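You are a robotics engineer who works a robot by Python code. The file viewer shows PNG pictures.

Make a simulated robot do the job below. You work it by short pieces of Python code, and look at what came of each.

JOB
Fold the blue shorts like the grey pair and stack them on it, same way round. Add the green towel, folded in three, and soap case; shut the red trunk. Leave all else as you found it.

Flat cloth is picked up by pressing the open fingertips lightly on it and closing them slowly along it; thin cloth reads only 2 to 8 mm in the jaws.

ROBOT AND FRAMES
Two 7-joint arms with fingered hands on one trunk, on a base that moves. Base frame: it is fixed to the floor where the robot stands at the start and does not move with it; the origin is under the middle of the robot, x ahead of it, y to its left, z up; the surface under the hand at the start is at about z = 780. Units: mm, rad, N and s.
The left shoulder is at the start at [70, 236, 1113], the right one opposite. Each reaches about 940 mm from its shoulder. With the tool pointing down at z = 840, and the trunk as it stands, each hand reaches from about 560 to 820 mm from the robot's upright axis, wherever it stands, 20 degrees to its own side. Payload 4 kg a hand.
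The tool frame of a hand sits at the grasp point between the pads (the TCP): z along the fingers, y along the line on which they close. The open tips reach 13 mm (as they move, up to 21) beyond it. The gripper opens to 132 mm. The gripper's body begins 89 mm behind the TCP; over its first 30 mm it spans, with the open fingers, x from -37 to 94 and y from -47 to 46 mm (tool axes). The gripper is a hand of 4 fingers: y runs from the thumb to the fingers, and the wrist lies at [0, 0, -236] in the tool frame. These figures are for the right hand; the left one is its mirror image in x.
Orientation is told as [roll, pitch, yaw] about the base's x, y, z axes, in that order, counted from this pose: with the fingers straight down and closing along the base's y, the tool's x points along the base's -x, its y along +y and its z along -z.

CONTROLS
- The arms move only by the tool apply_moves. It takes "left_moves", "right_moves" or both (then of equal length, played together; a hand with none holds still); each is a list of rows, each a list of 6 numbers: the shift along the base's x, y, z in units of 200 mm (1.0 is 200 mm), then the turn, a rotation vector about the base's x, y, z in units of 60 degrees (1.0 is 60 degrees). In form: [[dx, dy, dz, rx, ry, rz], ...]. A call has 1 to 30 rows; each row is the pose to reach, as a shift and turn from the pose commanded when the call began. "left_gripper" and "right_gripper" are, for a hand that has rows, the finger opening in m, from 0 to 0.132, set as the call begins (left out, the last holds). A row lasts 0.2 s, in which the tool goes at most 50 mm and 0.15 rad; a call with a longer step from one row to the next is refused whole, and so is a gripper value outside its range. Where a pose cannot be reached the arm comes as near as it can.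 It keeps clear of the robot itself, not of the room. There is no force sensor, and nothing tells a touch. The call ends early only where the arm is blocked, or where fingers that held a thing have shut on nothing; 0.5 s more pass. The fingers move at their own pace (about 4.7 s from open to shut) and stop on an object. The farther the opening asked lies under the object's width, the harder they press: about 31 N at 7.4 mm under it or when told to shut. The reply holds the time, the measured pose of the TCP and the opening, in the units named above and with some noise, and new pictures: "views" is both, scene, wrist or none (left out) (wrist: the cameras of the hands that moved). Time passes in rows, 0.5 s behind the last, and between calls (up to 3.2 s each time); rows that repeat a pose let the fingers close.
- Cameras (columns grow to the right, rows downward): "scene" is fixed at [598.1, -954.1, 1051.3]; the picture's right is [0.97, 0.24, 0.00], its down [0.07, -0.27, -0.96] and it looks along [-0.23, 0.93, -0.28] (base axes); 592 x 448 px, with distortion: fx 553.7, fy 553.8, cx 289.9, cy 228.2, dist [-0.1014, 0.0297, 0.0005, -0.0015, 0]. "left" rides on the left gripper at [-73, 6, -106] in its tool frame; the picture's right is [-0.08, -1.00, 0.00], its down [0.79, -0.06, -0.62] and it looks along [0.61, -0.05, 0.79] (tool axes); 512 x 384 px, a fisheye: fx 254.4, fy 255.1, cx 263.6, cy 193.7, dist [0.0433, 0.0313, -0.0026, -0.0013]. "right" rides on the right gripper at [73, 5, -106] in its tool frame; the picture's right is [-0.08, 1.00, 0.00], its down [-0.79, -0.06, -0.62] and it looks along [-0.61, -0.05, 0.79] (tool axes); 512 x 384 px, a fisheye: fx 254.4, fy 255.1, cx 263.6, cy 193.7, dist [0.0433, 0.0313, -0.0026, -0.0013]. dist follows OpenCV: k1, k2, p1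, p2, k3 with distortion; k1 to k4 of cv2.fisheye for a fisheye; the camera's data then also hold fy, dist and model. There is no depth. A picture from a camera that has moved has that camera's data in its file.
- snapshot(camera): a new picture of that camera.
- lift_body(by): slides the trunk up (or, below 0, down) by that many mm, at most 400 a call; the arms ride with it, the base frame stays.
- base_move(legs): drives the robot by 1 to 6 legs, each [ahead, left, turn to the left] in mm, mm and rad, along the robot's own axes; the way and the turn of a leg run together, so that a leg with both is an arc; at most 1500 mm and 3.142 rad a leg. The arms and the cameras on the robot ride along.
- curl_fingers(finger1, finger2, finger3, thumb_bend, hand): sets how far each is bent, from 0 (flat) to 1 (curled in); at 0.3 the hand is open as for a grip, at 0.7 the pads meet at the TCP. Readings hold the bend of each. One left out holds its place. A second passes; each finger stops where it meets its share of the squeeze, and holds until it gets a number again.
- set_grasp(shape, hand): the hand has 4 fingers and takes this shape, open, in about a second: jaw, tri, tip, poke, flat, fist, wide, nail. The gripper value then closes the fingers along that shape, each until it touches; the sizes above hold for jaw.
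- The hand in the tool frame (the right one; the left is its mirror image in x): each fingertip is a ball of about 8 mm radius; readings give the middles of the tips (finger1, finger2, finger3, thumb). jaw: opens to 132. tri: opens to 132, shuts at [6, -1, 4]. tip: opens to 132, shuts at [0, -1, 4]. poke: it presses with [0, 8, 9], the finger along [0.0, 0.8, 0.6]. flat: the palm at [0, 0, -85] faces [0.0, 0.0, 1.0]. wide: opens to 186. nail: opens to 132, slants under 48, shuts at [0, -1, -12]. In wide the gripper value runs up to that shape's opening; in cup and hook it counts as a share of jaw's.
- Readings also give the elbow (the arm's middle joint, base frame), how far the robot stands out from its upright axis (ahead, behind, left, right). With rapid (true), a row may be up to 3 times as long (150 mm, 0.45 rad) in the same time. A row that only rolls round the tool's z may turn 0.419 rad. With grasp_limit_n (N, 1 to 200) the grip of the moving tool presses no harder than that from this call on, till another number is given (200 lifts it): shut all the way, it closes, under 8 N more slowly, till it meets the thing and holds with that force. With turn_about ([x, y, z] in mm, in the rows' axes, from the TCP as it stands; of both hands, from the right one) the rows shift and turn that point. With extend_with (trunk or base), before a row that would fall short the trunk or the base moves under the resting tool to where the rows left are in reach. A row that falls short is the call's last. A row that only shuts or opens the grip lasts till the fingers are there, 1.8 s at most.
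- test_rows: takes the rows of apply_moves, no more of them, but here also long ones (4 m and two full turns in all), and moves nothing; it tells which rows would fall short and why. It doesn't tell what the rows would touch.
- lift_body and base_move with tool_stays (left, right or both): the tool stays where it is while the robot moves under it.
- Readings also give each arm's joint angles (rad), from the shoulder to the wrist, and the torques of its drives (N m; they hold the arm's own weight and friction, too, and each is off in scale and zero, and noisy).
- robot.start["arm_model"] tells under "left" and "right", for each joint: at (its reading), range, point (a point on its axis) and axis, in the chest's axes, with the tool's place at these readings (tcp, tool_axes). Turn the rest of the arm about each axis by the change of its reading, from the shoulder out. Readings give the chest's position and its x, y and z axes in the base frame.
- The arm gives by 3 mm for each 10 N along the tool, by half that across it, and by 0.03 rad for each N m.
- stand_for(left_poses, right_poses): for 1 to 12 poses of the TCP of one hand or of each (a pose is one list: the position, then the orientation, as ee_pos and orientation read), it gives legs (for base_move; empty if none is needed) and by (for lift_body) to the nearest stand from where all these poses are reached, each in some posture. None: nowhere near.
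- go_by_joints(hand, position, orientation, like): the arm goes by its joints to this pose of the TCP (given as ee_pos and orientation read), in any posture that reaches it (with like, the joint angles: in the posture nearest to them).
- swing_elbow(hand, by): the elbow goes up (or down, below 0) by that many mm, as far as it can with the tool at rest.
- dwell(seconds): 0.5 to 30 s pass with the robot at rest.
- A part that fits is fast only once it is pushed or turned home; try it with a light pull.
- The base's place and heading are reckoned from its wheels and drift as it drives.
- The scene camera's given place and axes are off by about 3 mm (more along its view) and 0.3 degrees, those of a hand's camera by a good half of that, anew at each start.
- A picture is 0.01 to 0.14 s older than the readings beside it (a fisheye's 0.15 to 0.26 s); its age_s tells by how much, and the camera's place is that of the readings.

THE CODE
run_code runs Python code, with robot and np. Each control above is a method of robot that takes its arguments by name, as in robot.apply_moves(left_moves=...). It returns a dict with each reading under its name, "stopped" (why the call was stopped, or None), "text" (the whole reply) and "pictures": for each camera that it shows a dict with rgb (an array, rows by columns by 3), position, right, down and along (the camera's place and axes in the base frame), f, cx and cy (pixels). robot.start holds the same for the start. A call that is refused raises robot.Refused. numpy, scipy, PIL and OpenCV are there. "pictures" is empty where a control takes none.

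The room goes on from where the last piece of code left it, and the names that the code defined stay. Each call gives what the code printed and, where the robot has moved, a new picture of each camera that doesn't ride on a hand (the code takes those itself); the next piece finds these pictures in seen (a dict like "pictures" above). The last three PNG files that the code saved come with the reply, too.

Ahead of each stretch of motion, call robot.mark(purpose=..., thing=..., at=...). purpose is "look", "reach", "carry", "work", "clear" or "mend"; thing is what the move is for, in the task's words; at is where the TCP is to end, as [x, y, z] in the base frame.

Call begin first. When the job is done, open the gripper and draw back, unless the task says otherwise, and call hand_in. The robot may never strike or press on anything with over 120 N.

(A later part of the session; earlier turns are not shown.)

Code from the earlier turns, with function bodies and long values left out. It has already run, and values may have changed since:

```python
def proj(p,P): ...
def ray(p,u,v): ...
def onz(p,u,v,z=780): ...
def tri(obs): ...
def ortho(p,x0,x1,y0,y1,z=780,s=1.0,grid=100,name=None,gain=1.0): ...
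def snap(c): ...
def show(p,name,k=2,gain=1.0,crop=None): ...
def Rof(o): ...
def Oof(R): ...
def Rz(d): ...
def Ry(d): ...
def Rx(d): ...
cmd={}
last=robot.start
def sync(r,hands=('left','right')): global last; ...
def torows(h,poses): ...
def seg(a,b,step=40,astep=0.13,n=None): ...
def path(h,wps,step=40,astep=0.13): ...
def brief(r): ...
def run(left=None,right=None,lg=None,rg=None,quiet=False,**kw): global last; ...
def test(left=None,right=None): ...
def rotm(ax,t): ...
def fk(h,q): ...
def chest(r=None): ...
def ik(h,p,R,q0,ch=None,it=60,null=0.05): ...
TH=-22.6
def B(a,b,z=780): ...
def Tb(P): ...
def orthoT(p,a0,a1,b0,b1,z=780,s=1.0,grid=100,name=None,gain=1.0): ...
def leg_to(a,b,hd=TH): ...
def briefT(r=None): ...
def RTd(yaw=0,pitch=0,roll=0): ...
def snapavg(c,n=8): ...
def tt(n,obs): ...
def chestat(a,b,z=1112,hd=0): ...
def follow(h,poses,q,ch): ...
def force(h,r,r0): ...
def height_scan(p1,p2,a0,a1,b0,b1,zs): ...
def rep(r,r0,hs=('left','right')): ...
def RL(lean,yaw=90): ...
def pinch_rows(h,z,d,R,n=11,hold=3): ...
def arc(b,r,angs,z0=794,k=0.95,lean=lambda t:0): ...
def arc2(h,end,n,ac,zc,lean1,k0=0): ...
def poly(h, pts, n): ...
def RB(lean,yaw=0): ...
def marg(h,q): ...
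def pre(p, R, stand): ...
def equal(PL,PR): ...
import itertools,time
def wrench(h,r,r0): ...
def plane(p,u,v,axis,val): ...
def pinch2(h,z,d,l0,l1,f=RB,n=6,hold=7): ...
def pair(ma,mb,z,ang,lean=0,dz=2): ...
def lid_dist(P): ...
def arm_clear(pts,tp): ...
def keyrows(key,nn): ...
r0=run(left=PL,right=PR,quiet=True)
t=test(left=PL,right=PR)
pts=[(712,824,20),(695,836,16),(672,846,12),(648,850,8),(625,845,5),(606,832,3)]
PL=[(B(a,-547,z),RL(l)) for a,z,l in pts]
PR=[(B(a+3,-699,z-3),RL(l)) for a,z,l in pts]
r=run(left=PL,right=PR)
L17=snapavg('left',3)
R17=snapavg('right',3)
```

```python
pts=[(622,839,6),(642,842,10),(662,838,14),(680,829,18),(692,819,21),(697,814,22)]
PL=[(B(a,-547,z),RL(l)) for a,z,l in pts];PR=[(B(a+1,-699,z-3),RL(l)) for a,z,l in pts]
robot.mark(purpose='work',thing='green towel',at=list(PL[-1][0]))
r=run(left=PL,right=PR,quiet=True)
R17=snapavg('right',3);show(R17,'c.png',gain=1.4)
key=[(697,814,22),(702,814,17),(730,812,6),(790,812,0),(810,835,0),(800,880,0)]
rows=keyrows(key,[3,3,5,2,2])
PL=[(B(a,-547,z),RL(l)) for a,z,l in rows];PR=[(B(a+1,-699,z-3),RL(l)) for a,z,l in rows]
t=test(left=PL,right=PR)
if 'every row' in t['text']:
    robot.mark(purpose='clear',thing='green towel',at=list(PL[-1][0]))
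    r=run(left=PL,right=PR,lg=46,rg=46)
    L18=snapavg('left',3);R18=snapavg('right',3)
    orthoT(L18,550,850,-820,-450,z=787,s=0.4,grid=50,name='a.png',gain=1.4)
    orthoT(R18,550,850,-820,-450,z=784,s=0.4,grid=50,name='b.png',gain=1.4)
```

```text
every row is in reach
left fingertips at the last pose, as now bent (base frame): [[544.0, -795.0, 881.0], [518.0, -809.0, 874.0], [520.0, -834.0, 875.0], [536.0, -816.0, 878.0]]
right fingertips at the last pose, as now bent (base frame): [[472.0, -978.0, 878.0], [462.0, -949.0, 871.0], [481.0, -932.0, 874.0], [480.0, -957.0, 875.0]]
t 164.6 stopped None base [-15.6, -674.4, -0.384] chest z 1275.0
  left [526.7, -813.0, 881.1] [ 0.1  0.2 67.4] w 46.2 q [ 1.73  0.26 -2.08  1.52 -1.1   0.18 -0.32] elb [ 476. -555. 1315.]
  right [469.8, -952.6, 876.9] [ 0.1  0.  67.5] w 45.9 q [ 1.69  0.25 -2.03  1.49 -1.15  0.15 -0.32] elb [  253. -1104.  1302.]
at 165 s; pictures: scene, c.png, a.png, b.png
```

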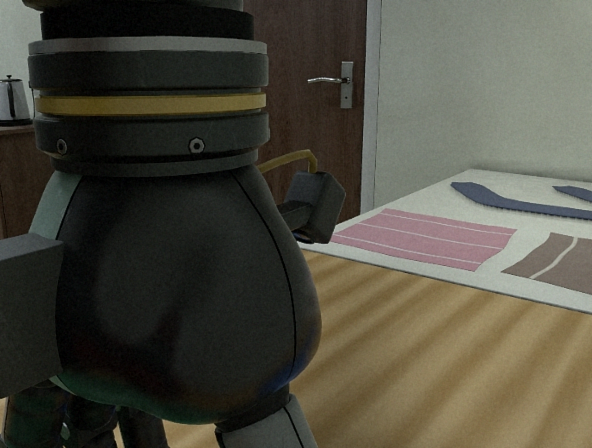

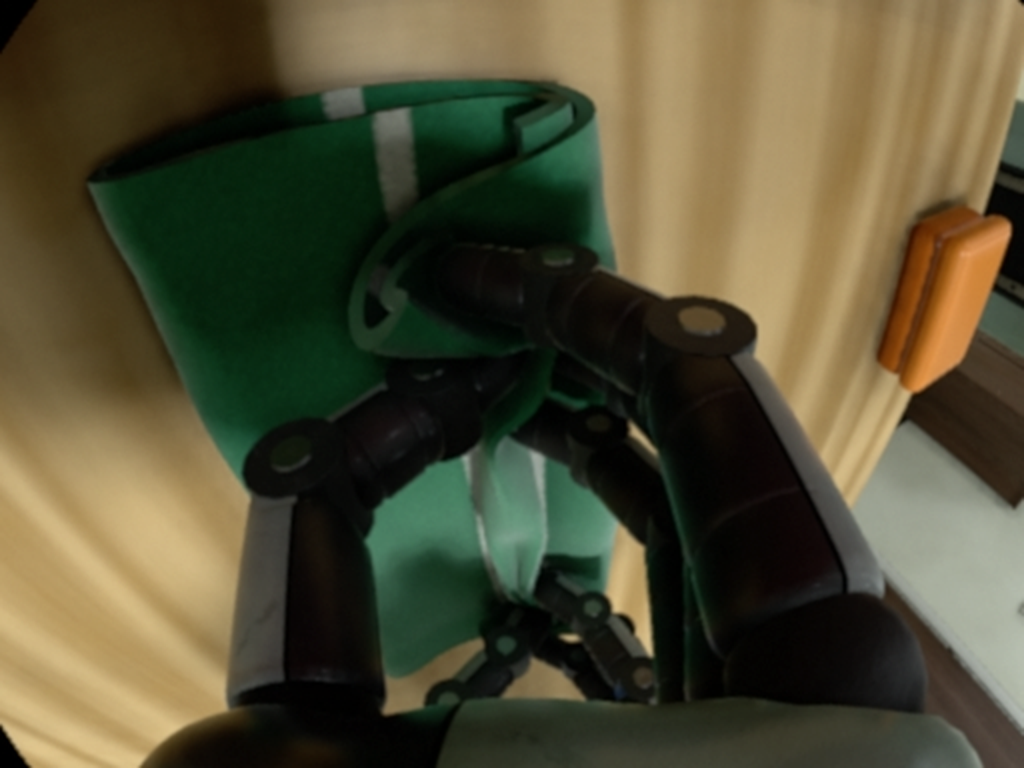

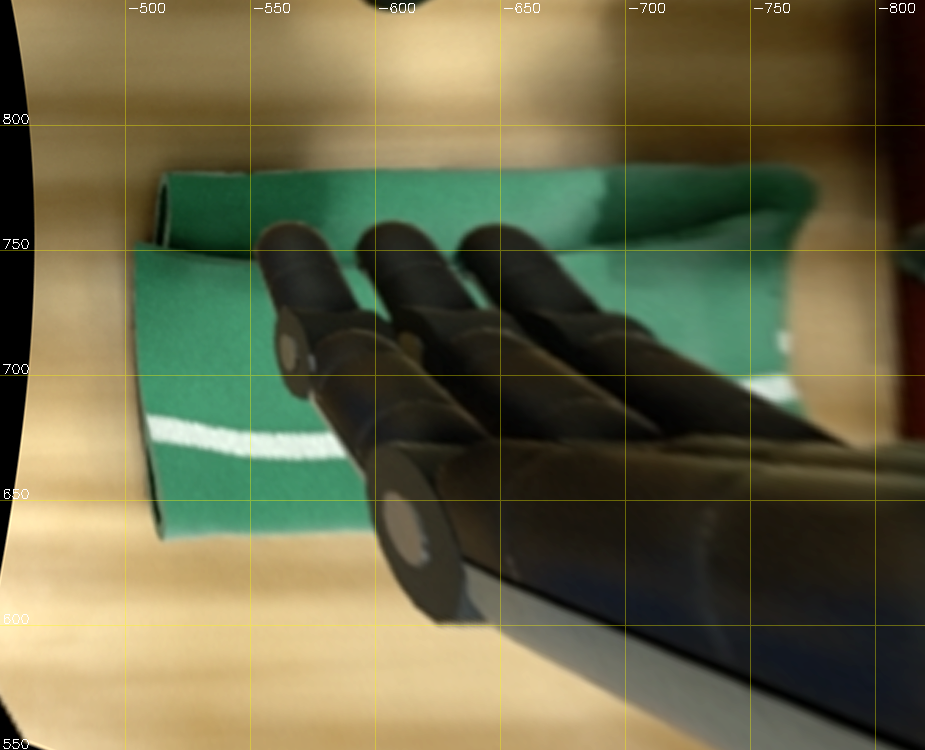

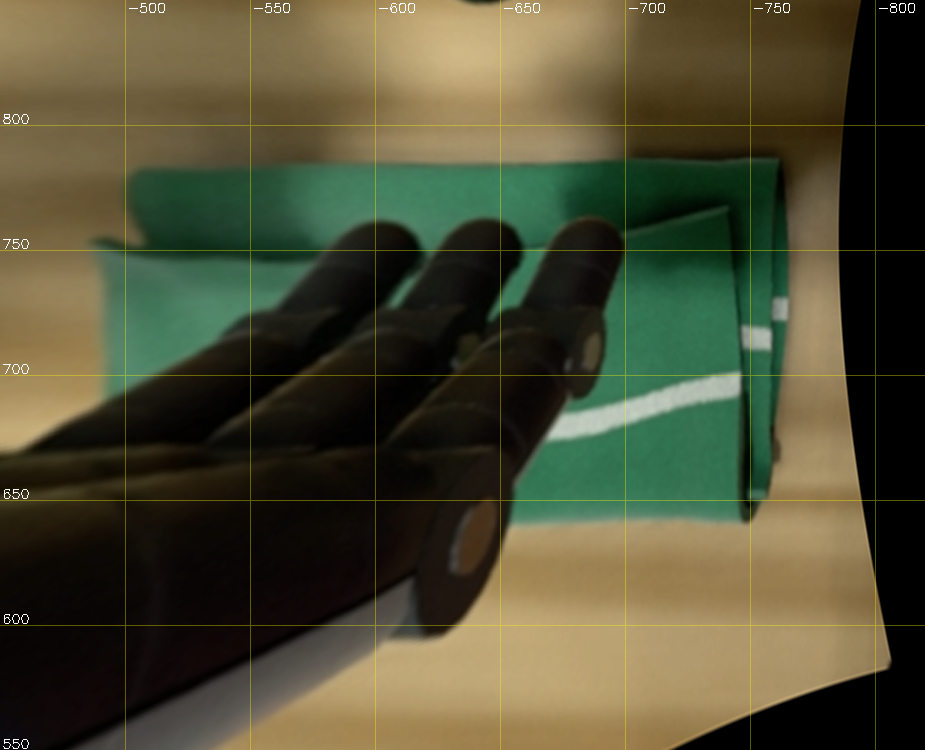

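```python
PL=path('left',[(B(756,-562,815),RL(-6),25)]);PR=path('right',[(B(758,-700,812),RL(-6),25)])
PL,PR=equal(PL,PR)
PL2=[(B(756,-562,z),RL(-6)) for z in (808,804,802)];PR2=[(B(758,-700,z),RL(-6)) for z in (805,801,799)]
t=test(left=PL+PL2,right=PR+PR2)
if 'every row' in t['text']:
    robot.mark(purpose='mend',thing='green towel',at=list(B(778,-562,802)))
    r0=run(left=PL,right=PR,quiet=True)
    r=run(left=PL2,right=PR2,quiet=True);rep(r,r0)
    L18=snapavg('left',3);R18=snapavg('right',3);show(L18,'a.png',gain=1.4);show(R18,'b.png',gain=1.6)
```

```text
every row is in reach
left fingertips at the last pose, as now bent (base frame): [[463.0, -777.0, 794.0], [454.0, -798.0, 794.0], [445.0, -819.0, 794.0], [512.0, -822.0, 802.0]]
right fingertips at the last pose, as now bent (base frame): [[394.0, -947.0, 791.0], [403.0, -926.0, 791.0], [412.0, -904.0, 791.0], [461.0, -950.0, 799.0]]
left [ 755.7 -562.4  805.1] cmd [ 756. -562.  802.] F [-1.4  2.1  9.6] w 45.9 tips [[-22.7, 29.7, 5.1], [0.5, 29.8, 5.3], [23.2, 30.7, 5.7], [0.5, -33.3, 3.8]]
right [ 757.5 -699.9  802.7] cmd [ 758. -700.  799.] F [-0.9 -0.1  7.8] w 45.9 tips [[23.0, 29.6, 4.8], [0.7, 29.9, 5.3], [-23.1, 31.5, 4.7], [0.2, -33.1, 4.1]]
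at 168 s; pictures: scene, a.png, b.png
```

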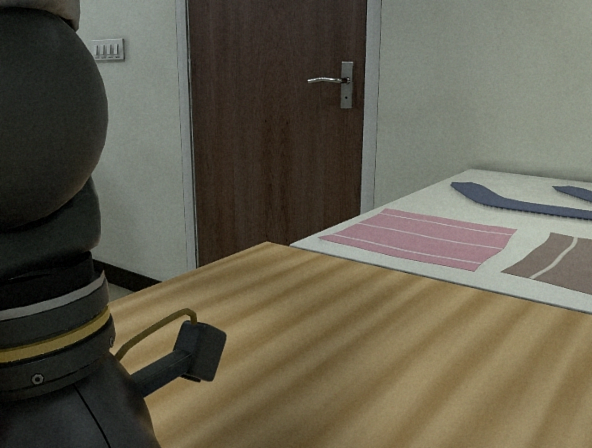

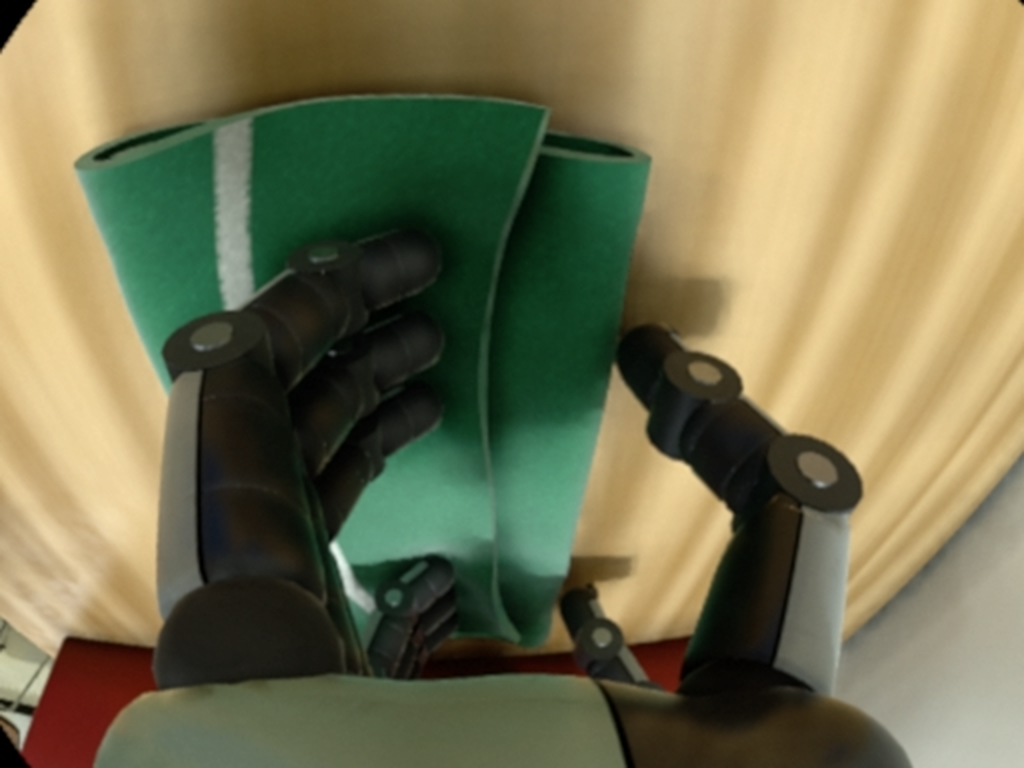

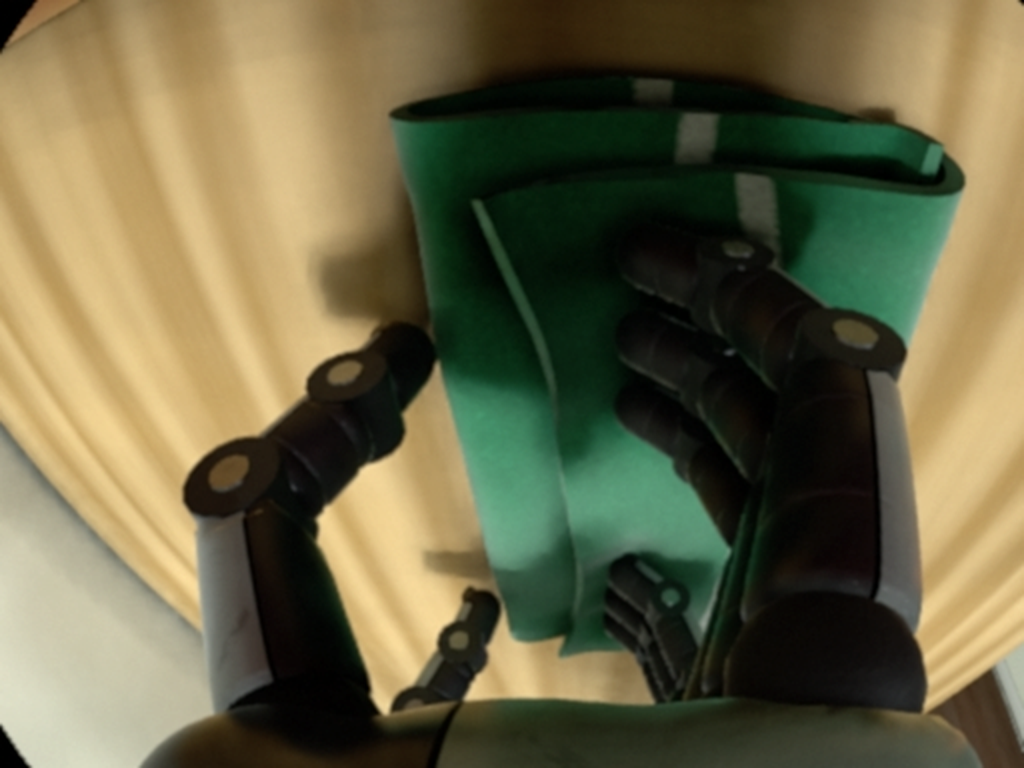

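```python
L18b=L18;R18b=R18
PL=seg(cmd['left'],(B(778,-566,804),RL(-6)),n=6);PR=seg(cmd['right'],(B(777,-703,801.5),RL(-6)),n=6)
PL=[(np.r_[p[:2],804],R) for p,R in PL];PR=[(np.r_[p[:2],801.5],R) for p,R in PR]
r=run(left=PL,right=PR,quiet=True);rep(r,r0)
L18=snapavg('left',3);R18=snapavg('right',3);show(L18,'a.png',gain=1.4);show(R18,'b.png',gain=1.6)
orthoT(L18,550,850,-820,-450,z=789,s=0.4,grid=50,name='c.png',gain=1.4)
```

```text
left [ 776.6 -566.8  806.2] cmd [ 778. -566.  804.] F [-1.7 -0.4  5.4] w 46.7 tips [[-23.4, 30.6, 5.6], [-0.1, 31.3, 4.8], [23.2, 30.7, 5.7], [0.5, -33.3, 3.8]]
right [ 776.  -702.5  803.2] cmd [ 777.  -703.   801.5] F [-1.7  1.4  4. ] w 46.7 tips [[23.0, 29.6, 4.8], [0.7, 29.9, 5.3], [-23.1, 31.5, 4.7], [0.2, -33.1, 4.1]]
at 169 s; pictures: scene, a.png, b.png, c.png
```

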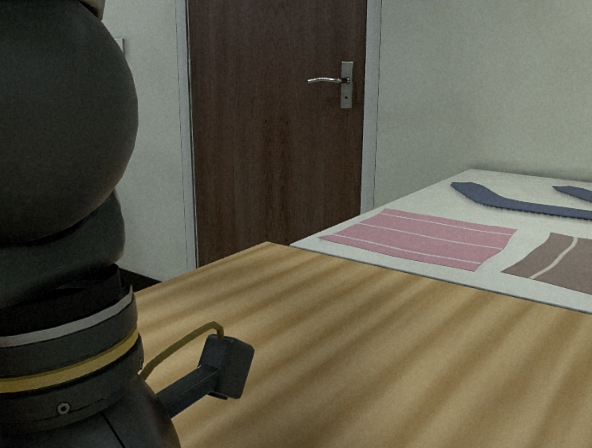

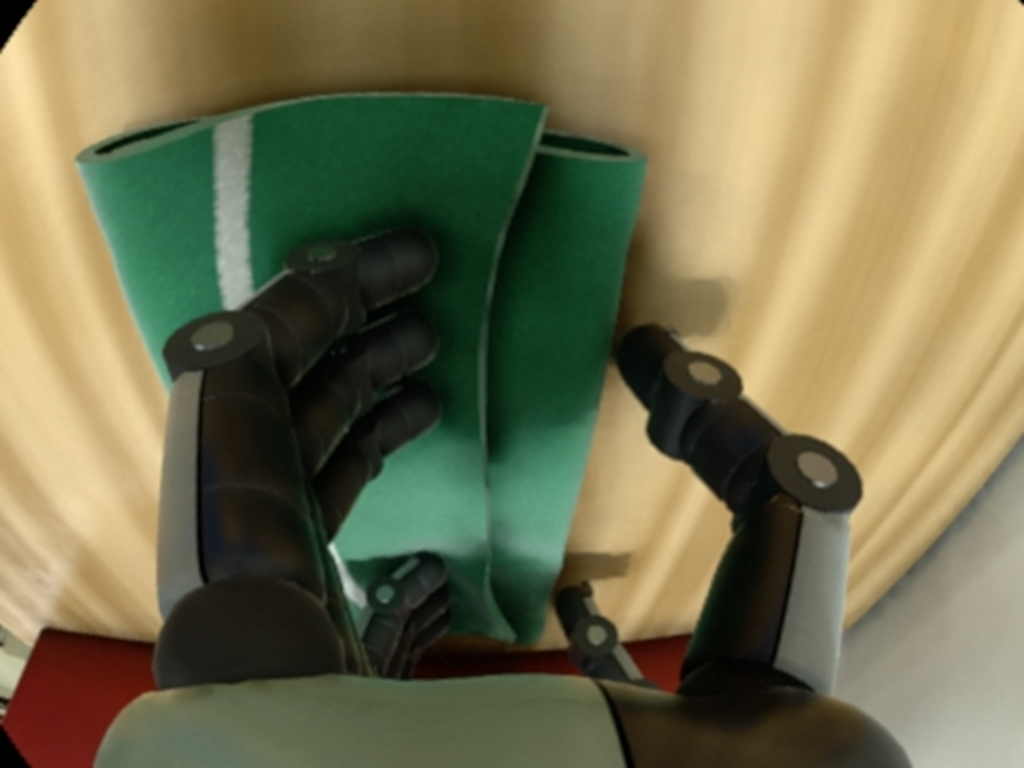

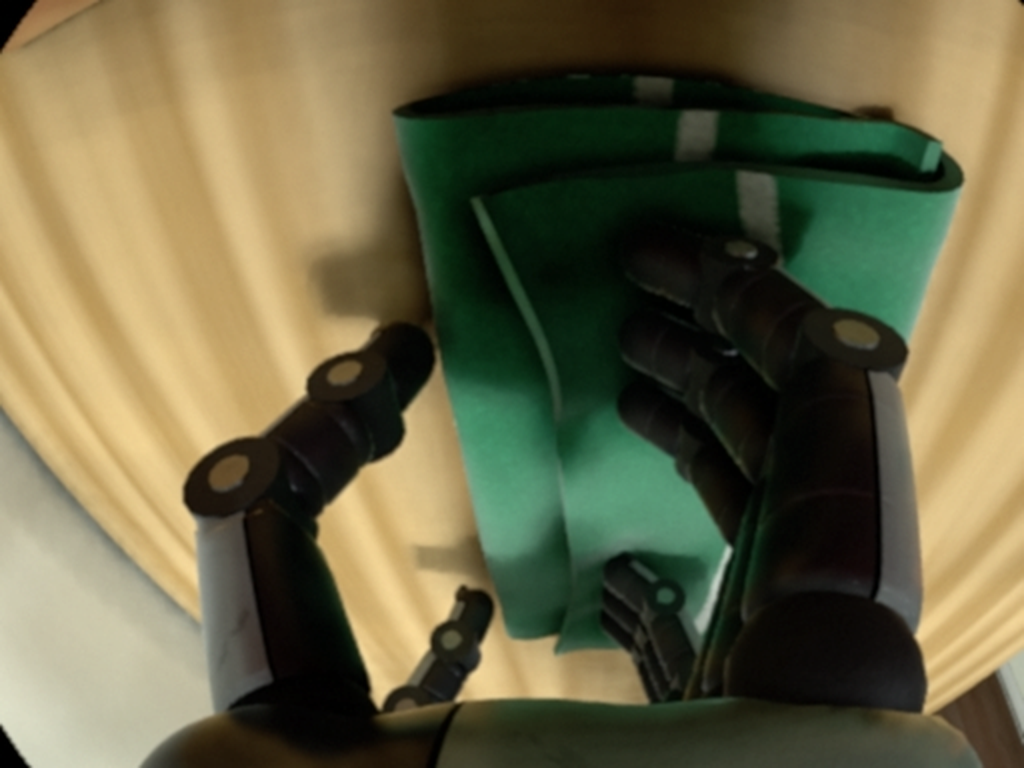

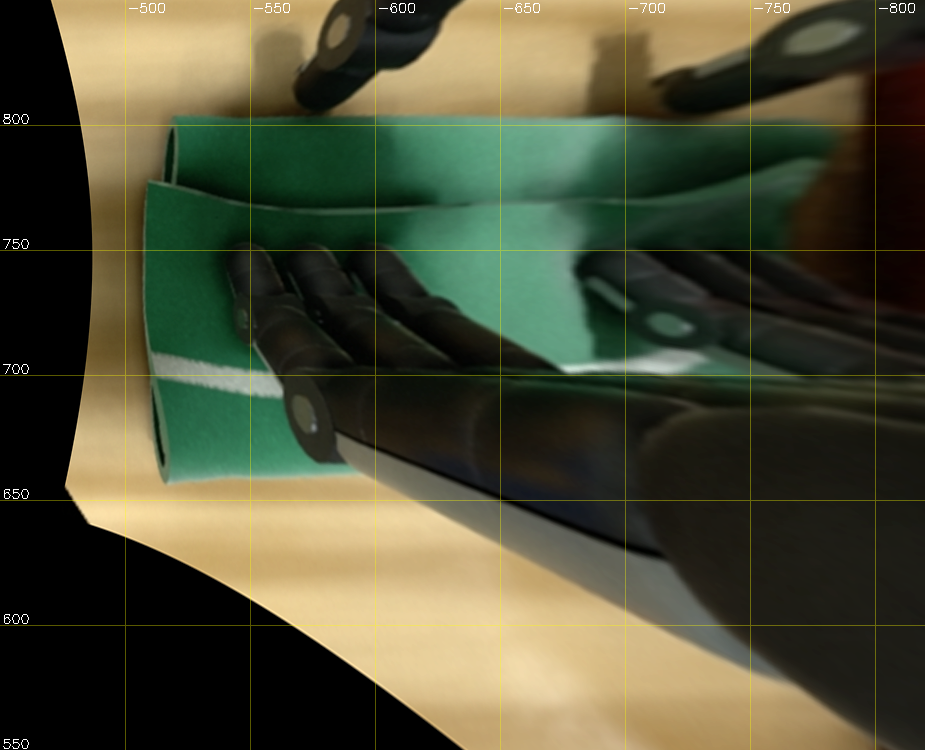

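```python
PL=poly('left',[((772,-566,824),RL(-6)),((690,-564,824),RL(-8)),((680,-563,810),RL(-8))],[2,3,2])
PR=poly('right',[((772,-703,822),RL(-6)),((692,-703,822),RL(-8)),((682,-703,808),RL(-8))],[2,3,2])
PL2=[(B(680,-563,z),RL(-8)) for z in (804,799,797)];PR2=[(B(682,-703,z),RL(-8)) for z in (802,797,794.5)]
t=test(left=PL+PL2,right=PR+PR2)
if 'every row' in t['text']:
    robot.mark(purpose='reach',thing='green towel',at=list(PL2[-1][0]))
    r0=run(left=PL,right=PR,quiet=True)
    r=run(left=PL2,right=PR2,quiet=True);rep(r,r0)
    L18=snapavg('left',3);R18=snapavg('right',3);show(L18,'a.png',gain=1.4);show(R18,'b.png',gain=1.6)
```

```text
every row is in reach
left fingertips at the last pose, as now bent (base frame): [[392.0, -749.0, 788.0], [383.0, -770.0, 788.0], [375.0, -791.0, 788.0], [442.0, -794.0, 798.0]]
right fingertips at the last pose, as now bent (base frame): [[324.0, -921.0, 785.0], [333.0, -900.0, 785.0], [341.0, -878.0, 785.0], [390.0, -924.0, 795.0]]
left [ 679.7 -563.5  798.5] cmd [ 680. -563.  797.] F [-0.7 -0.3  2.1] w 47.0 tips [[-23.4, 30.6, 5.6], [-0.1, 31.3, 4.8], [23.2, 30.7, 5.7], [0.5, -33.3, 3.8]]
right [ 681.2 -702.9  796.9] cmd [ 682.  -703.   794.5] F [-0.5 -0.8  5.5] w 46.7 tips [[22.6, 30.2, 4.7], [0.0, 29.8, 4.4], [-23.1, 31.5, 4.7], [0.2, -33.1, 4.1]]
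at 172 s; pictures: scene, a.png, b.png
```

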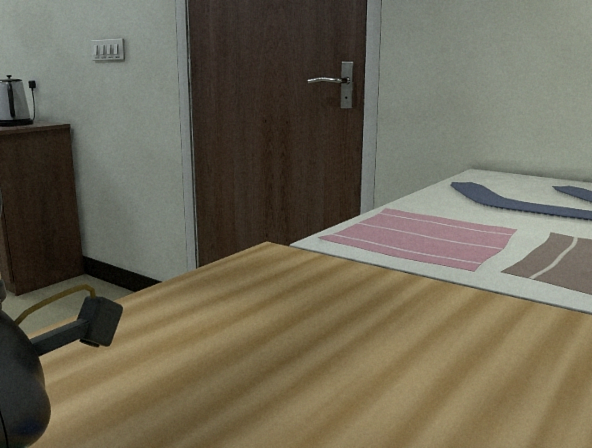

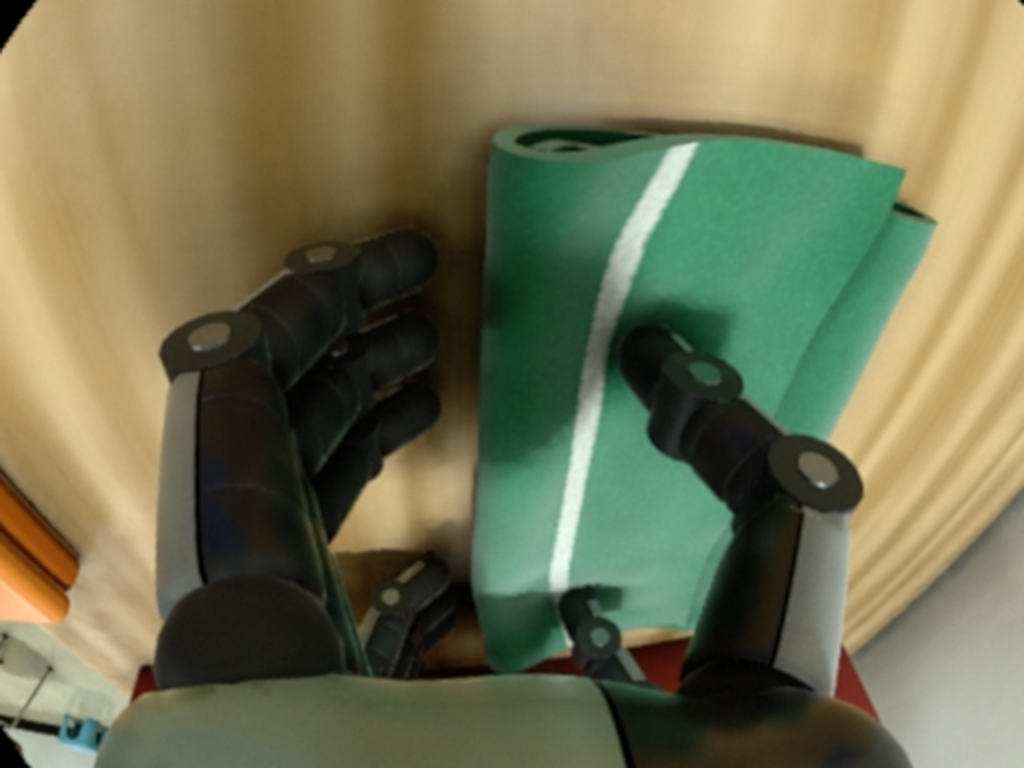

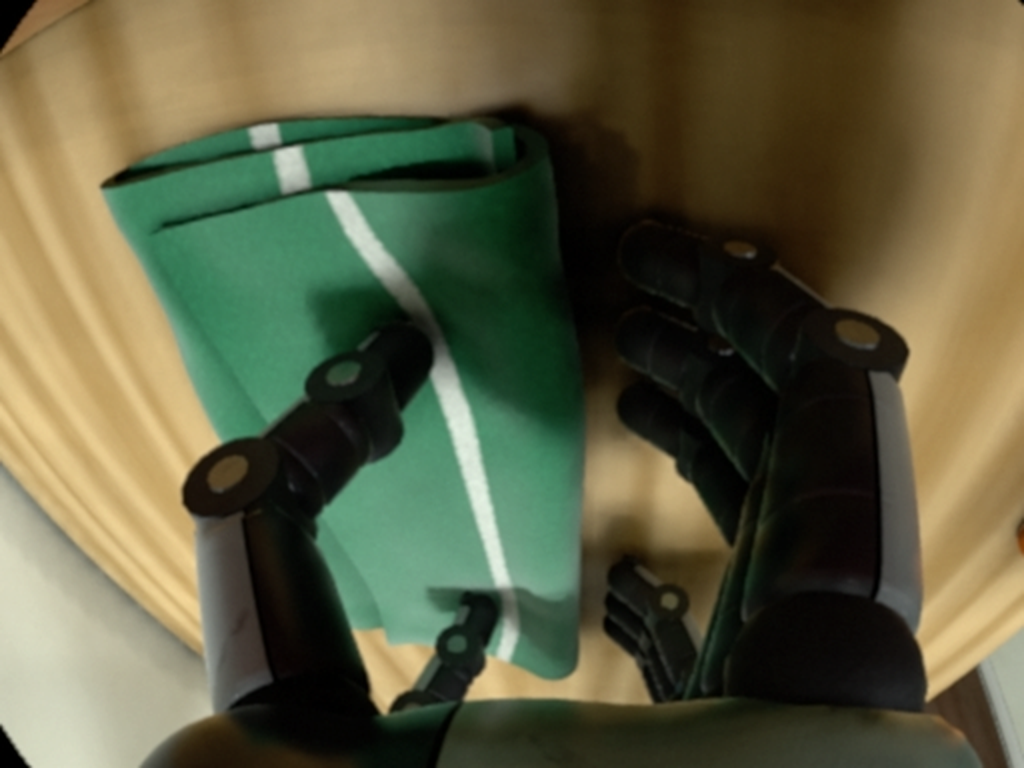

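```python
orthoT(L18,600,900,-820,-450,z=790,s=0.4,grid=50,name='c.png',gain=1.4)
r=run(left=pinch2('left',795.5,(19,0),-8,-5,RL,n=5,hold=7),right=pinch2('right',793.5,(19,0),-8,-5,RL,n=5,hold=7),lg=0,rg=0,quiet=True);rep(r,r0)
L19=snapavg('left',3);R19=snapavg('right',3);show(L19,'a.png',gain=1.4);show(R19,'b.png',gain=1.6)
```

```text
left [ 700.  -564.1  798.7] cmd [ 699.  -563.   795.5] F [ 0.9 -2.1  3.2] w 4.9 tips [[-22.5, -1.2, 3.5], [0.4, 8.3, 6.9], [23.5, 1.0, 4.0], [0.0, -16.2, 2.3]]
right [ 701.4 -701.7  796.6] cmd [ 701.  -703.   793.5] F [-0.4  1.6  6.2] w 5.7 tips [[22.4, 1.4, 3.9], [0.1, 9.2, 5.7], [-23.6, 3.3, 4.9], [0.5, -16.4, 2.5]]
at 175 s; pictures: scene, c.png, a.png, b.png
```

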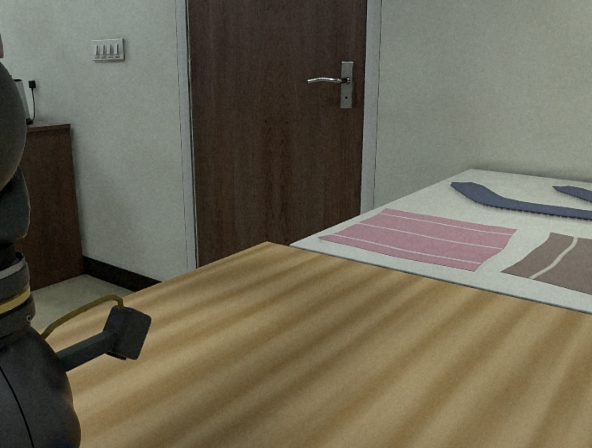

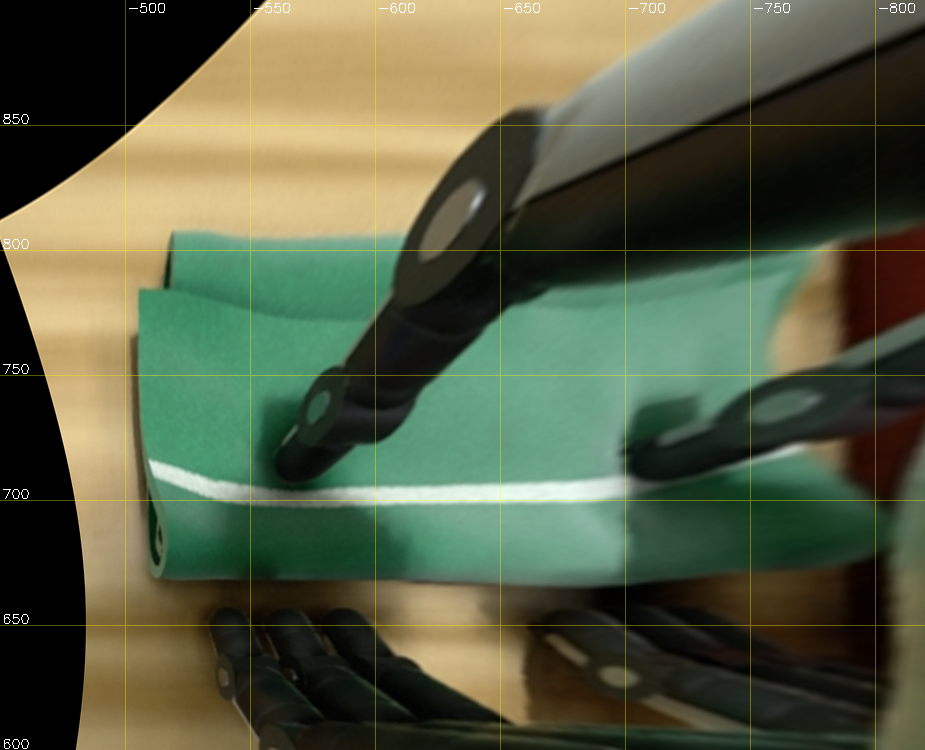

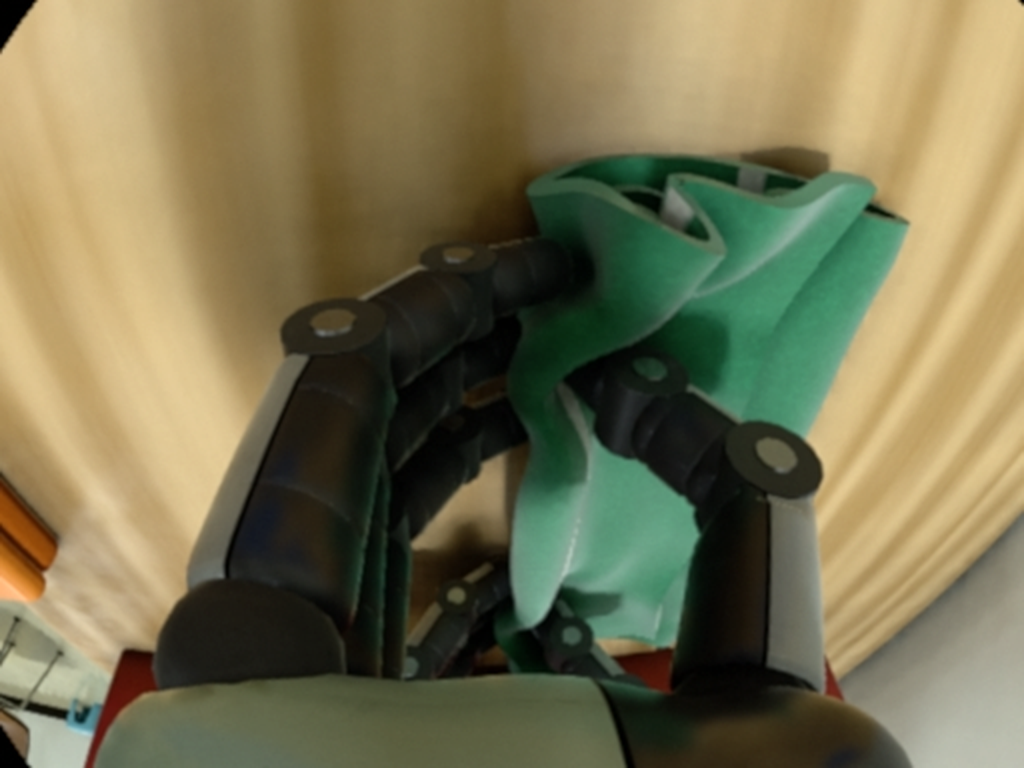

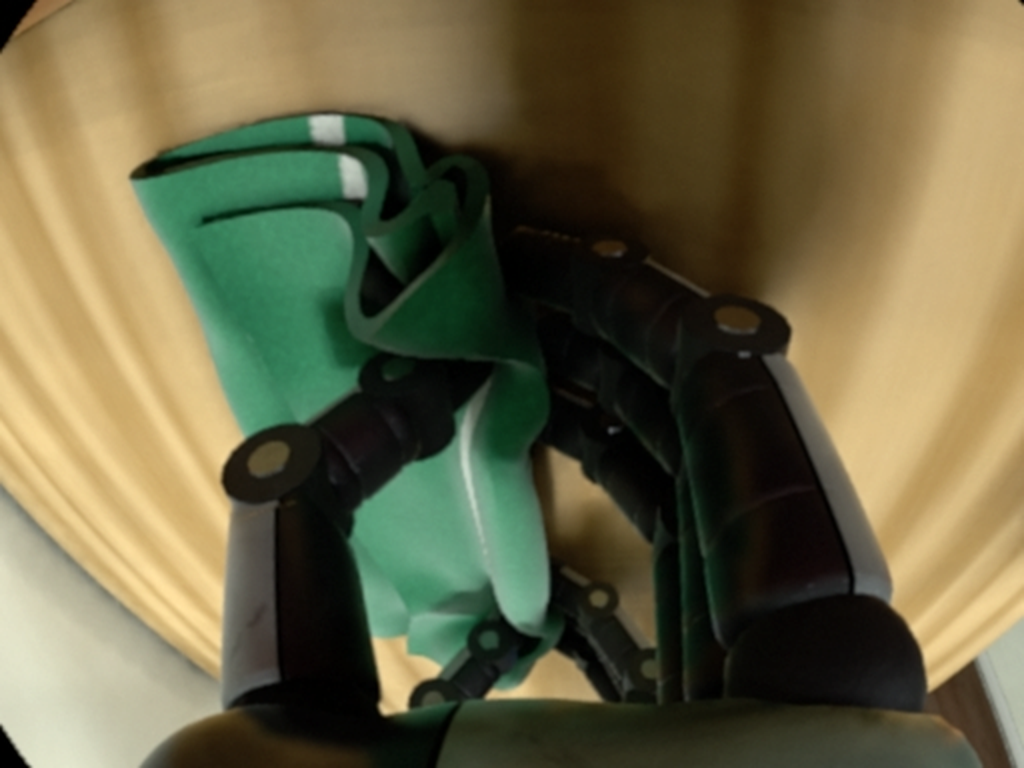

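```python
qL=last['left_joint angles'];qR=last['right_joint angles']
for st in [(290,-760,-15),(290,-720,-22),(280,-780,-10),(300,-700,-25),(280,-820,0)]:
    ch=chestat(st[0],st[1],1274,st[2]);print(st)
    for a,z,ln in [(860,1030,0),(895,895,-10),(830,835,-25)]:
        q,e,ea,pts=ik('left',B(a,-879,z),RL(ln),qL,ch,it=100);q2,e2,ea2,pts2=ik('right',B(a,-1019,z),RL(ln),qR,ch,it=100)
        print('  ',a,z,'L',round(e),marg('left',q),'R',round(e2),marg('right',q2),Tb(pts2[3]),arm_clear(pts2,B(a,-1019,z)))
```

```text
(290, -760, -15)
   860 1030 L 0 0.27 R 0 0.24 [  596.5 -1132.5  1400.5] [130. 145. 160. 158. 153.]
   895 895 L 0 0.27 R 0 0.32 [  608.7 -1161.8  1279.6] [ 25.  25. 156. 154. 149.]
   830 835 L 0 0.24 R 0 0.49 [  539.  -1244.9  1200.3] [  0.   0. 125. 152. 149.]
(290, -720, -22)
   860 1030 L 0 0.26 R 0 0.23 [  575.5 -1080.9  1389.3] [159. 161. 160. 158. 153.]
   895 895 L 0 0.27 R 0 0.32 [  582.4 -1113.7  1272.2] [ 66.  66. 156. 154. 149.]
   830 835 L 0 0.23 R 0 0.53 [  501.1 -1211.2  1198.7] [  0.   0. 126. 152. 149.]
(280, -780, -10)
   860 1030 L 0 0.26 R 0 0.23 [  606.8 -1151.4  1402.2] [117. 140. 160. 158. 153.]
   895 895 L 0 0.27 R 0 0.31 [  620.7 -1178.5  1281.3] [ 19.  19. 156. 154. 149.]
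   830 835 L 0 0.25 R 0 0.47 [  557.4 -1256.7  1202.2] [  0.   0. 126. 152. 149.]
(300, -700, -25)
   860 1030 L 0 0.26 R 0 0.22 [  571.6 -1064.6  1387.1] [169. 169. 160. 158. 153.]
   895 895 L 0 0.26 R 0 0.32 [  576.7 -1098.3  1270.8] [ 81.  81. 156. 154. 149.]
   830 835 L 0 0.22 R 0 0.54 [  489.2 -1197.8  1198.2] [  0.   0. 126. 152. 149.]
(280, -820, 0)
   860 1030 L 0 0.26 R 0 0.22 [  640.4 -1197.   1406.2] [ 91. 130. 160. 158. 153.]
   895 895 L 0 0.26 R 0 0.3 [  658.4 -1217.9  1286. ] [ 22.   8. 155. 154. 149.]
   830 835 L 0 0.27 R 0 0.43 [  607.7 -1280.2  1206.4] [  0.   0. 129. 152. 149.]
at 175 s; pictures: none, as the robot has not moved
```

```python
res=[]
for A,Bb,hd,zc in itertools.product((260,300),(-560,-600,-650,-700),(-15,-25,-35),(1274,1350,1420)):
    ch=chestat(A,Bb,zc,hd);mm=9;cl=999;ok=True
    for a,z,ln in [(860,1030,0),(895,895,-10),(830,835,-15)]:
        q,e,ea,pts=ik('left',B(a,-879,z),RL(ln),qL,ch,it=40);q2,e2,ea2,pts2=ik('right',B(a,-1019,z),RL(ln),qR,ch,it=40)
        if e>2 or e2>2: ok=False;break
        mm=min(mm,marg('left',q),marg('right',q2));cl=min(cl,arm_clear(pts2,B(a,-1019,z))[:2].min())
    if ok: res.append((cl,mm,A,Bb,hd,zc))
res.sort(reverse=True)
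for x in res[:25]: print(x)
```

```text
(np.float64(134.0), 0.07, 300, -600, -25, 1420)
(np.float64(114.0), 0.06, 300, -560, -25, 1274)
(np.float64(106.0), 0.07, 300, -650, -35, 1350)
(np.float64(101.0), 0.22, 300, -600, -25, 1350)
(np.float64(98.0), 0.19, 260, -650, -25, 1350)
(np.float64(97.0), 0.27, 300, -650, -25, 1420)
(np.float64(83.0), 0.09, 300, -650, -35, 1274)
(np.float64(81.0), 0.18, 300, -600, -25, 1274)
(np.float64(75.0), 0.12, 260, -650, -25, 1274)
(np.float64(71.0), 0.05, 300, -700, -35, 1350)
(np.float64(67.0), 0.09, 260, -700, -15, 1420)
(np.float64(65.0), 0.28, 300, -700, -25, 1420)
(np.float64(65.0), 0.22, 260, -700, -25, 1350)
(np.float64(64.0), 0.24, 300, -650, -25, 1350)
(np.float64(50.0), 0.07, 300, -700, -35, 1274)
(np.float64(46.0), 0.2, 300, -650, -25, 1274)
(np.float64(45.0), 0.26, 300, -700, -15, 1420)
(np.float64(44.0), 0.21, 260, -700, -25, 1274)
(np.float64(42.0), 0.04, 260, -650, -15, 1274)
(np.float64(39.0), 0.11, 300, -650, -15, 1350)
(np.float64(33.0), 0.25, 300, -700, -25, 1350)
(np.float64(32.0), 0.23, 260, -700, -15, 1350)
(np.float64(19.0), 0.15, 300, -650, -15, 1274)
(np.float64(16.0), 0.25, 300, -700, -15, 1350)
(np.float64(15.0), 0.22, 300, -700, -25, 1274)
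at 175 s; pictures: none, as the robot has not moved
```

```python
HW=70
key=[(700,-633,795.5,90,-5),(702,-633,815,90,-5),(725,-633,865,90,-2),(770,-633,910,90,0),(800,-630,935,96,0)]
rows=keyrows(key,[2,3,3,2])
PP=[pair(*x) for x in rows];PL=[p[0] for p in PP];PR=[p[1] for p in PP]
print(Tb(PL[0][0]),np.round(np.degrees(Oof(PL[0][1]))),np.round(np.degrees(Oof(cmd['left'][1]))))
t=test(left=PL,right=PR)
if 'every row' in t['text']:
    robot.mark(purpose='carry',thing='green towel',at=list(B(830,-879,835)))
    r=run(left=PL,right=PR,quiet=True)
    r=robot.lift_body(by=100);sync(r)
    show(snapavg('right',2),'c.png',gain=1.5)
    st=(292,-620,-25)
    r=robot.base_move(legs=[leg_to(st[0],st[1],TH+st[2])]);sync(r);brief(r);briefT()
    L20=snapavg('left',3);R20=snapavg('right',3)
    orthoT(L20,550,1000,-1200,-700,z=787,s=0.6,grid=50,name='a.png',gain=1.6)
    orthoT(R20,550,1000,-1200,-700,z=787,s=0.6,grid=50,name='b.png',gain=1.8)
```

```text
[ 701.  -563.   805.2] [-5.  0. 67.] [-5.  0. 67.]
every row is in reach
left fingertips at the last pose, as now bent (base frame): [[524.0, -801.0, 932.0], [509.0, -820.0, 928.0], [509.0, -844.0, 931.0], [532.0, -827.0, 933.0]]
right fingertips at the last pose, as now bent (base frame): [[469.0, -978.0, 929.0], [468.0, -953.0, 927.0], [480.0, -933.0, 928.0], [492.0, -960.0, 931.0]]
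t 182.1 stopped None base [29.0, -685.8, -0.832] chest z 1375.5
  left [447.2, -1047.7, 1036.4] [ 0.1  0.3 47.7] w 3.8 q [ 1.81  0.26 -2.01  1.57 -1.19  0.23 -0.17] elb [ 524. -785. 1445.]
  right [356.2, -1148.9, 1034.5] [ 0.2  0.  48.2] w 5.1 q [ 1.8   0.25 -2.02  1.52 -1.19  0.25 -0.42] elb [   85. -1185.  1442.]
baseT [ 290.3 -622. ] -25.07 L [ 815.5 -795.4 1036.4] R [ 770.4 -923.8 1034.5]
at 183 s; pictures: scene, c.png, a.png, b.png
```

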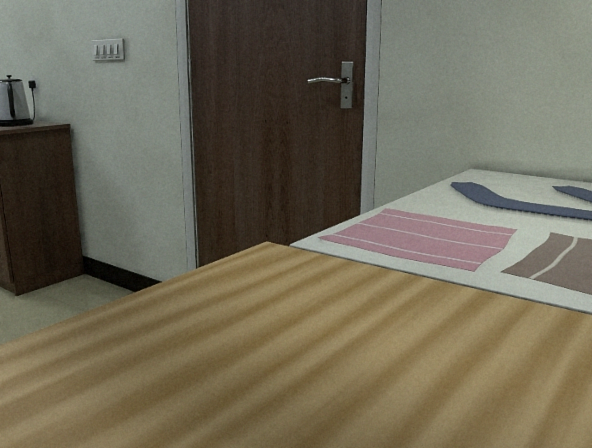

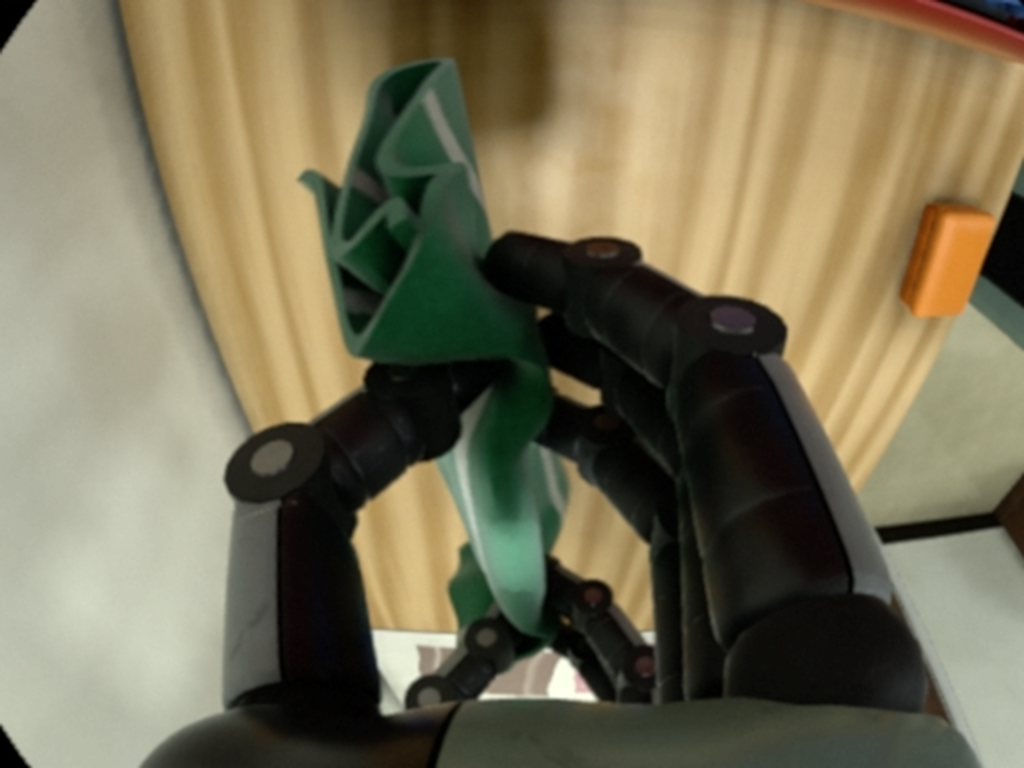

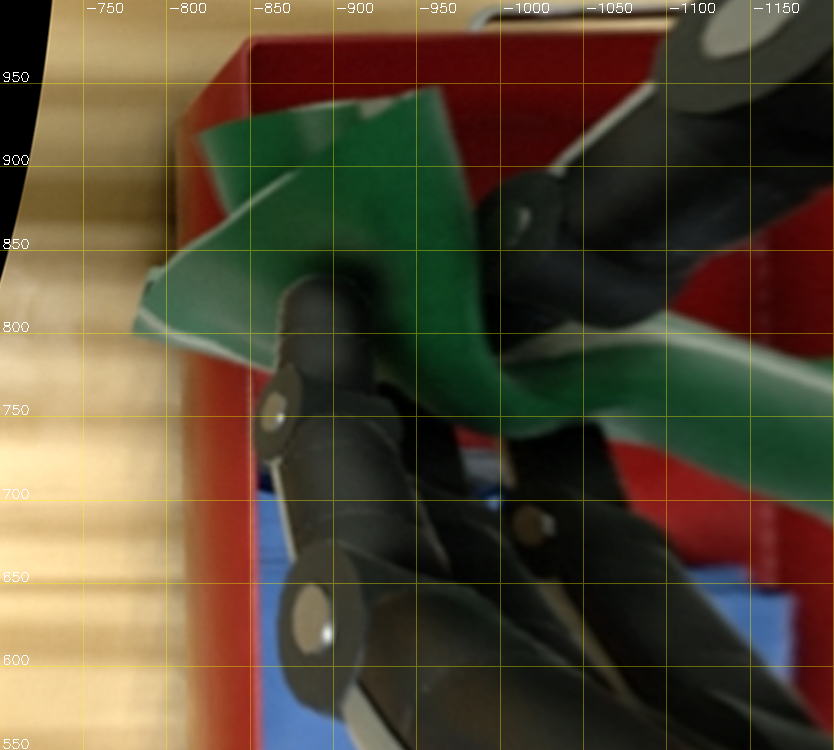

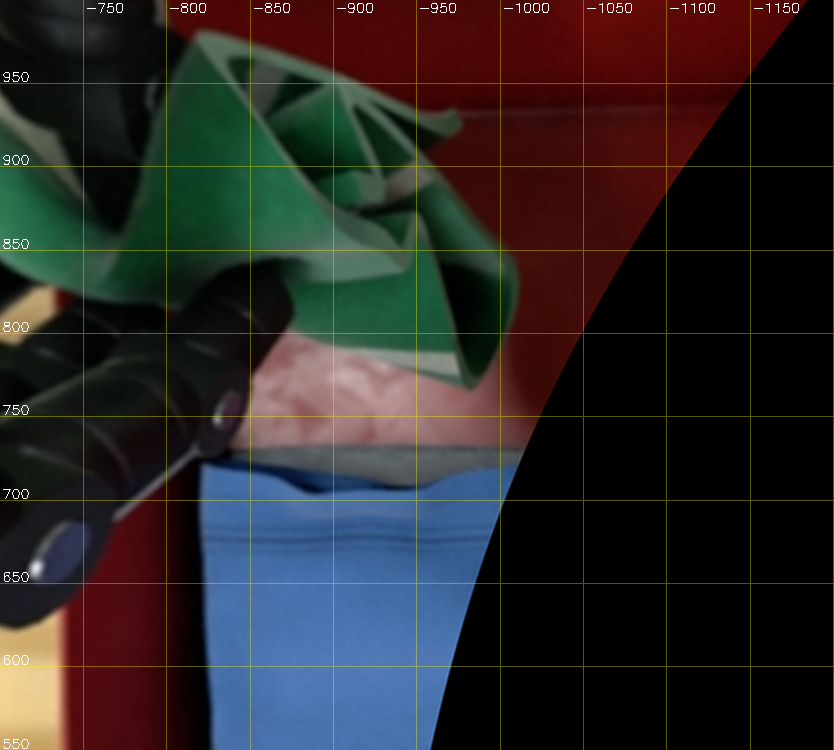

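```python
HW=68.5
key=[(793,-859.6,1036,70.6,0),(850,-948,1020,90.5,-3),(868,-950,960,90.5,-8),(882,-950,898,90.5,-12),(852,-950,860,90.5,-15),(822,-950,832,90.5,-17)]
rows=keyrows(key,[5,3,3,3,3])
PP=[pair(*x) for x in rows];PL=[p[0] for p in PP];PR=[p[1] for p in PP]
q2=last['right_joint angles']
for p,R in PR[2::2]:
    q2,e2,ea2,pts2=ik('right',p,R,q2,it=30);print(Tb(p),round(e2),Tb(pts2[3]),arm_clear(pts2,p))
t=test(left=PL,right=PR)
if 'every row' in t['text']:
    r=run(left=PL[:11],right=PR[:11]);briefT()
    c,C=chest();tp,tR,pts,_=fk('right',r['right_joint angles']);print(arm_clear(pts@C.T+c,C@tp+c),Tb(r['right_elbow']))
    L20=snapavg('left',3);R20=snapavg('right',3);show(L20,'a.png',gain=1.7);show(R20,'b.png',gain=2)
    orthoT(R20,650,1000,-1200,-780,z=787,s=0.5,grid=50,name='c.png',gain=2)
```

```text
[ 818.3 -980.6 1024.4] 0 [  544.8 -1053.4  1423.3] [204. 204. 199. 197. 191.]
[  850.6 -1016.5  1018. ] 0 [  556.3 -1038.9  1404.2] [200. 193. 162. 160. 155.]
[  862.6 -1017.8   978. ] 0 [  555.  -1043.1  1370. ] [174. 170. 159. 158. 153.]
[  873.3 -1018.5   937.3] 0 [  553.4 -1041.1  1335.2] [156. 154. 157. 156. 151.]
[  882.6 -1018.5   896. ] 0 [  552.1 -1031.9  1300.8] [152. 152. 156. 154. 150.]
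[  862.6 -1018.5   870.7] 0 [  528.3 -1059.4  1280.8] [121. 121. 150. 154. 150.]
[  842.6 -1018.5   848.7] 0 [  505.3 -1078.6  1261.8] [100. 100. 142. 153. 150.]
[  822.6 -1018.5   830. ] 0 [  483.1 -1092.9  1245.1] [ 85.  85. 135. 152. 150.]
every row is in reach
left fingertips at the last pose, as now bent (base frame): [[432.0, -1110.0, 831.0], [413.0, -1127.0, 822.0], [412.0, -1152.0, 828.0], [432.0, -1135.0, 834.0]]
right fingertips at the last pose, as now bent (base frame): [[362.0, -1279.0, 827.0], [362.0, -1254.0, 820.0], [376.0, -1235.0, 824.0], [381.0, -1263.0, 832.0]]
t 185.4 stopped None base [29.1, -685.8, -0.832] chest z 1375.8
  left [474.8, -1155.4, 898.0] [-11.7   0.1  67.8] w 3.8 q [ 1.5  -0.1  -2.15  0.92 -1.05  0.06 -0.01] elb [ 434. -873. 1333.]
  right [424.1, -1278.8, 895.0] [-11.8  -0.3  68.3] w 5.1 q [ 1.5   0.14 -2.18  0.89 -0.82  0.23 -1.11] elb [  118. -1166.  1333.]
baseT [ 290.4 -622. ] -25.07 L [ 882.4 -884.2  898. ] R [  883.  -1017.6   895. ]
[163. 159. 157. 156. 152.] [  557.3 -1031.1  1333.1]
at 186 s; pictures: scene, a.png, b.png, c.png
```

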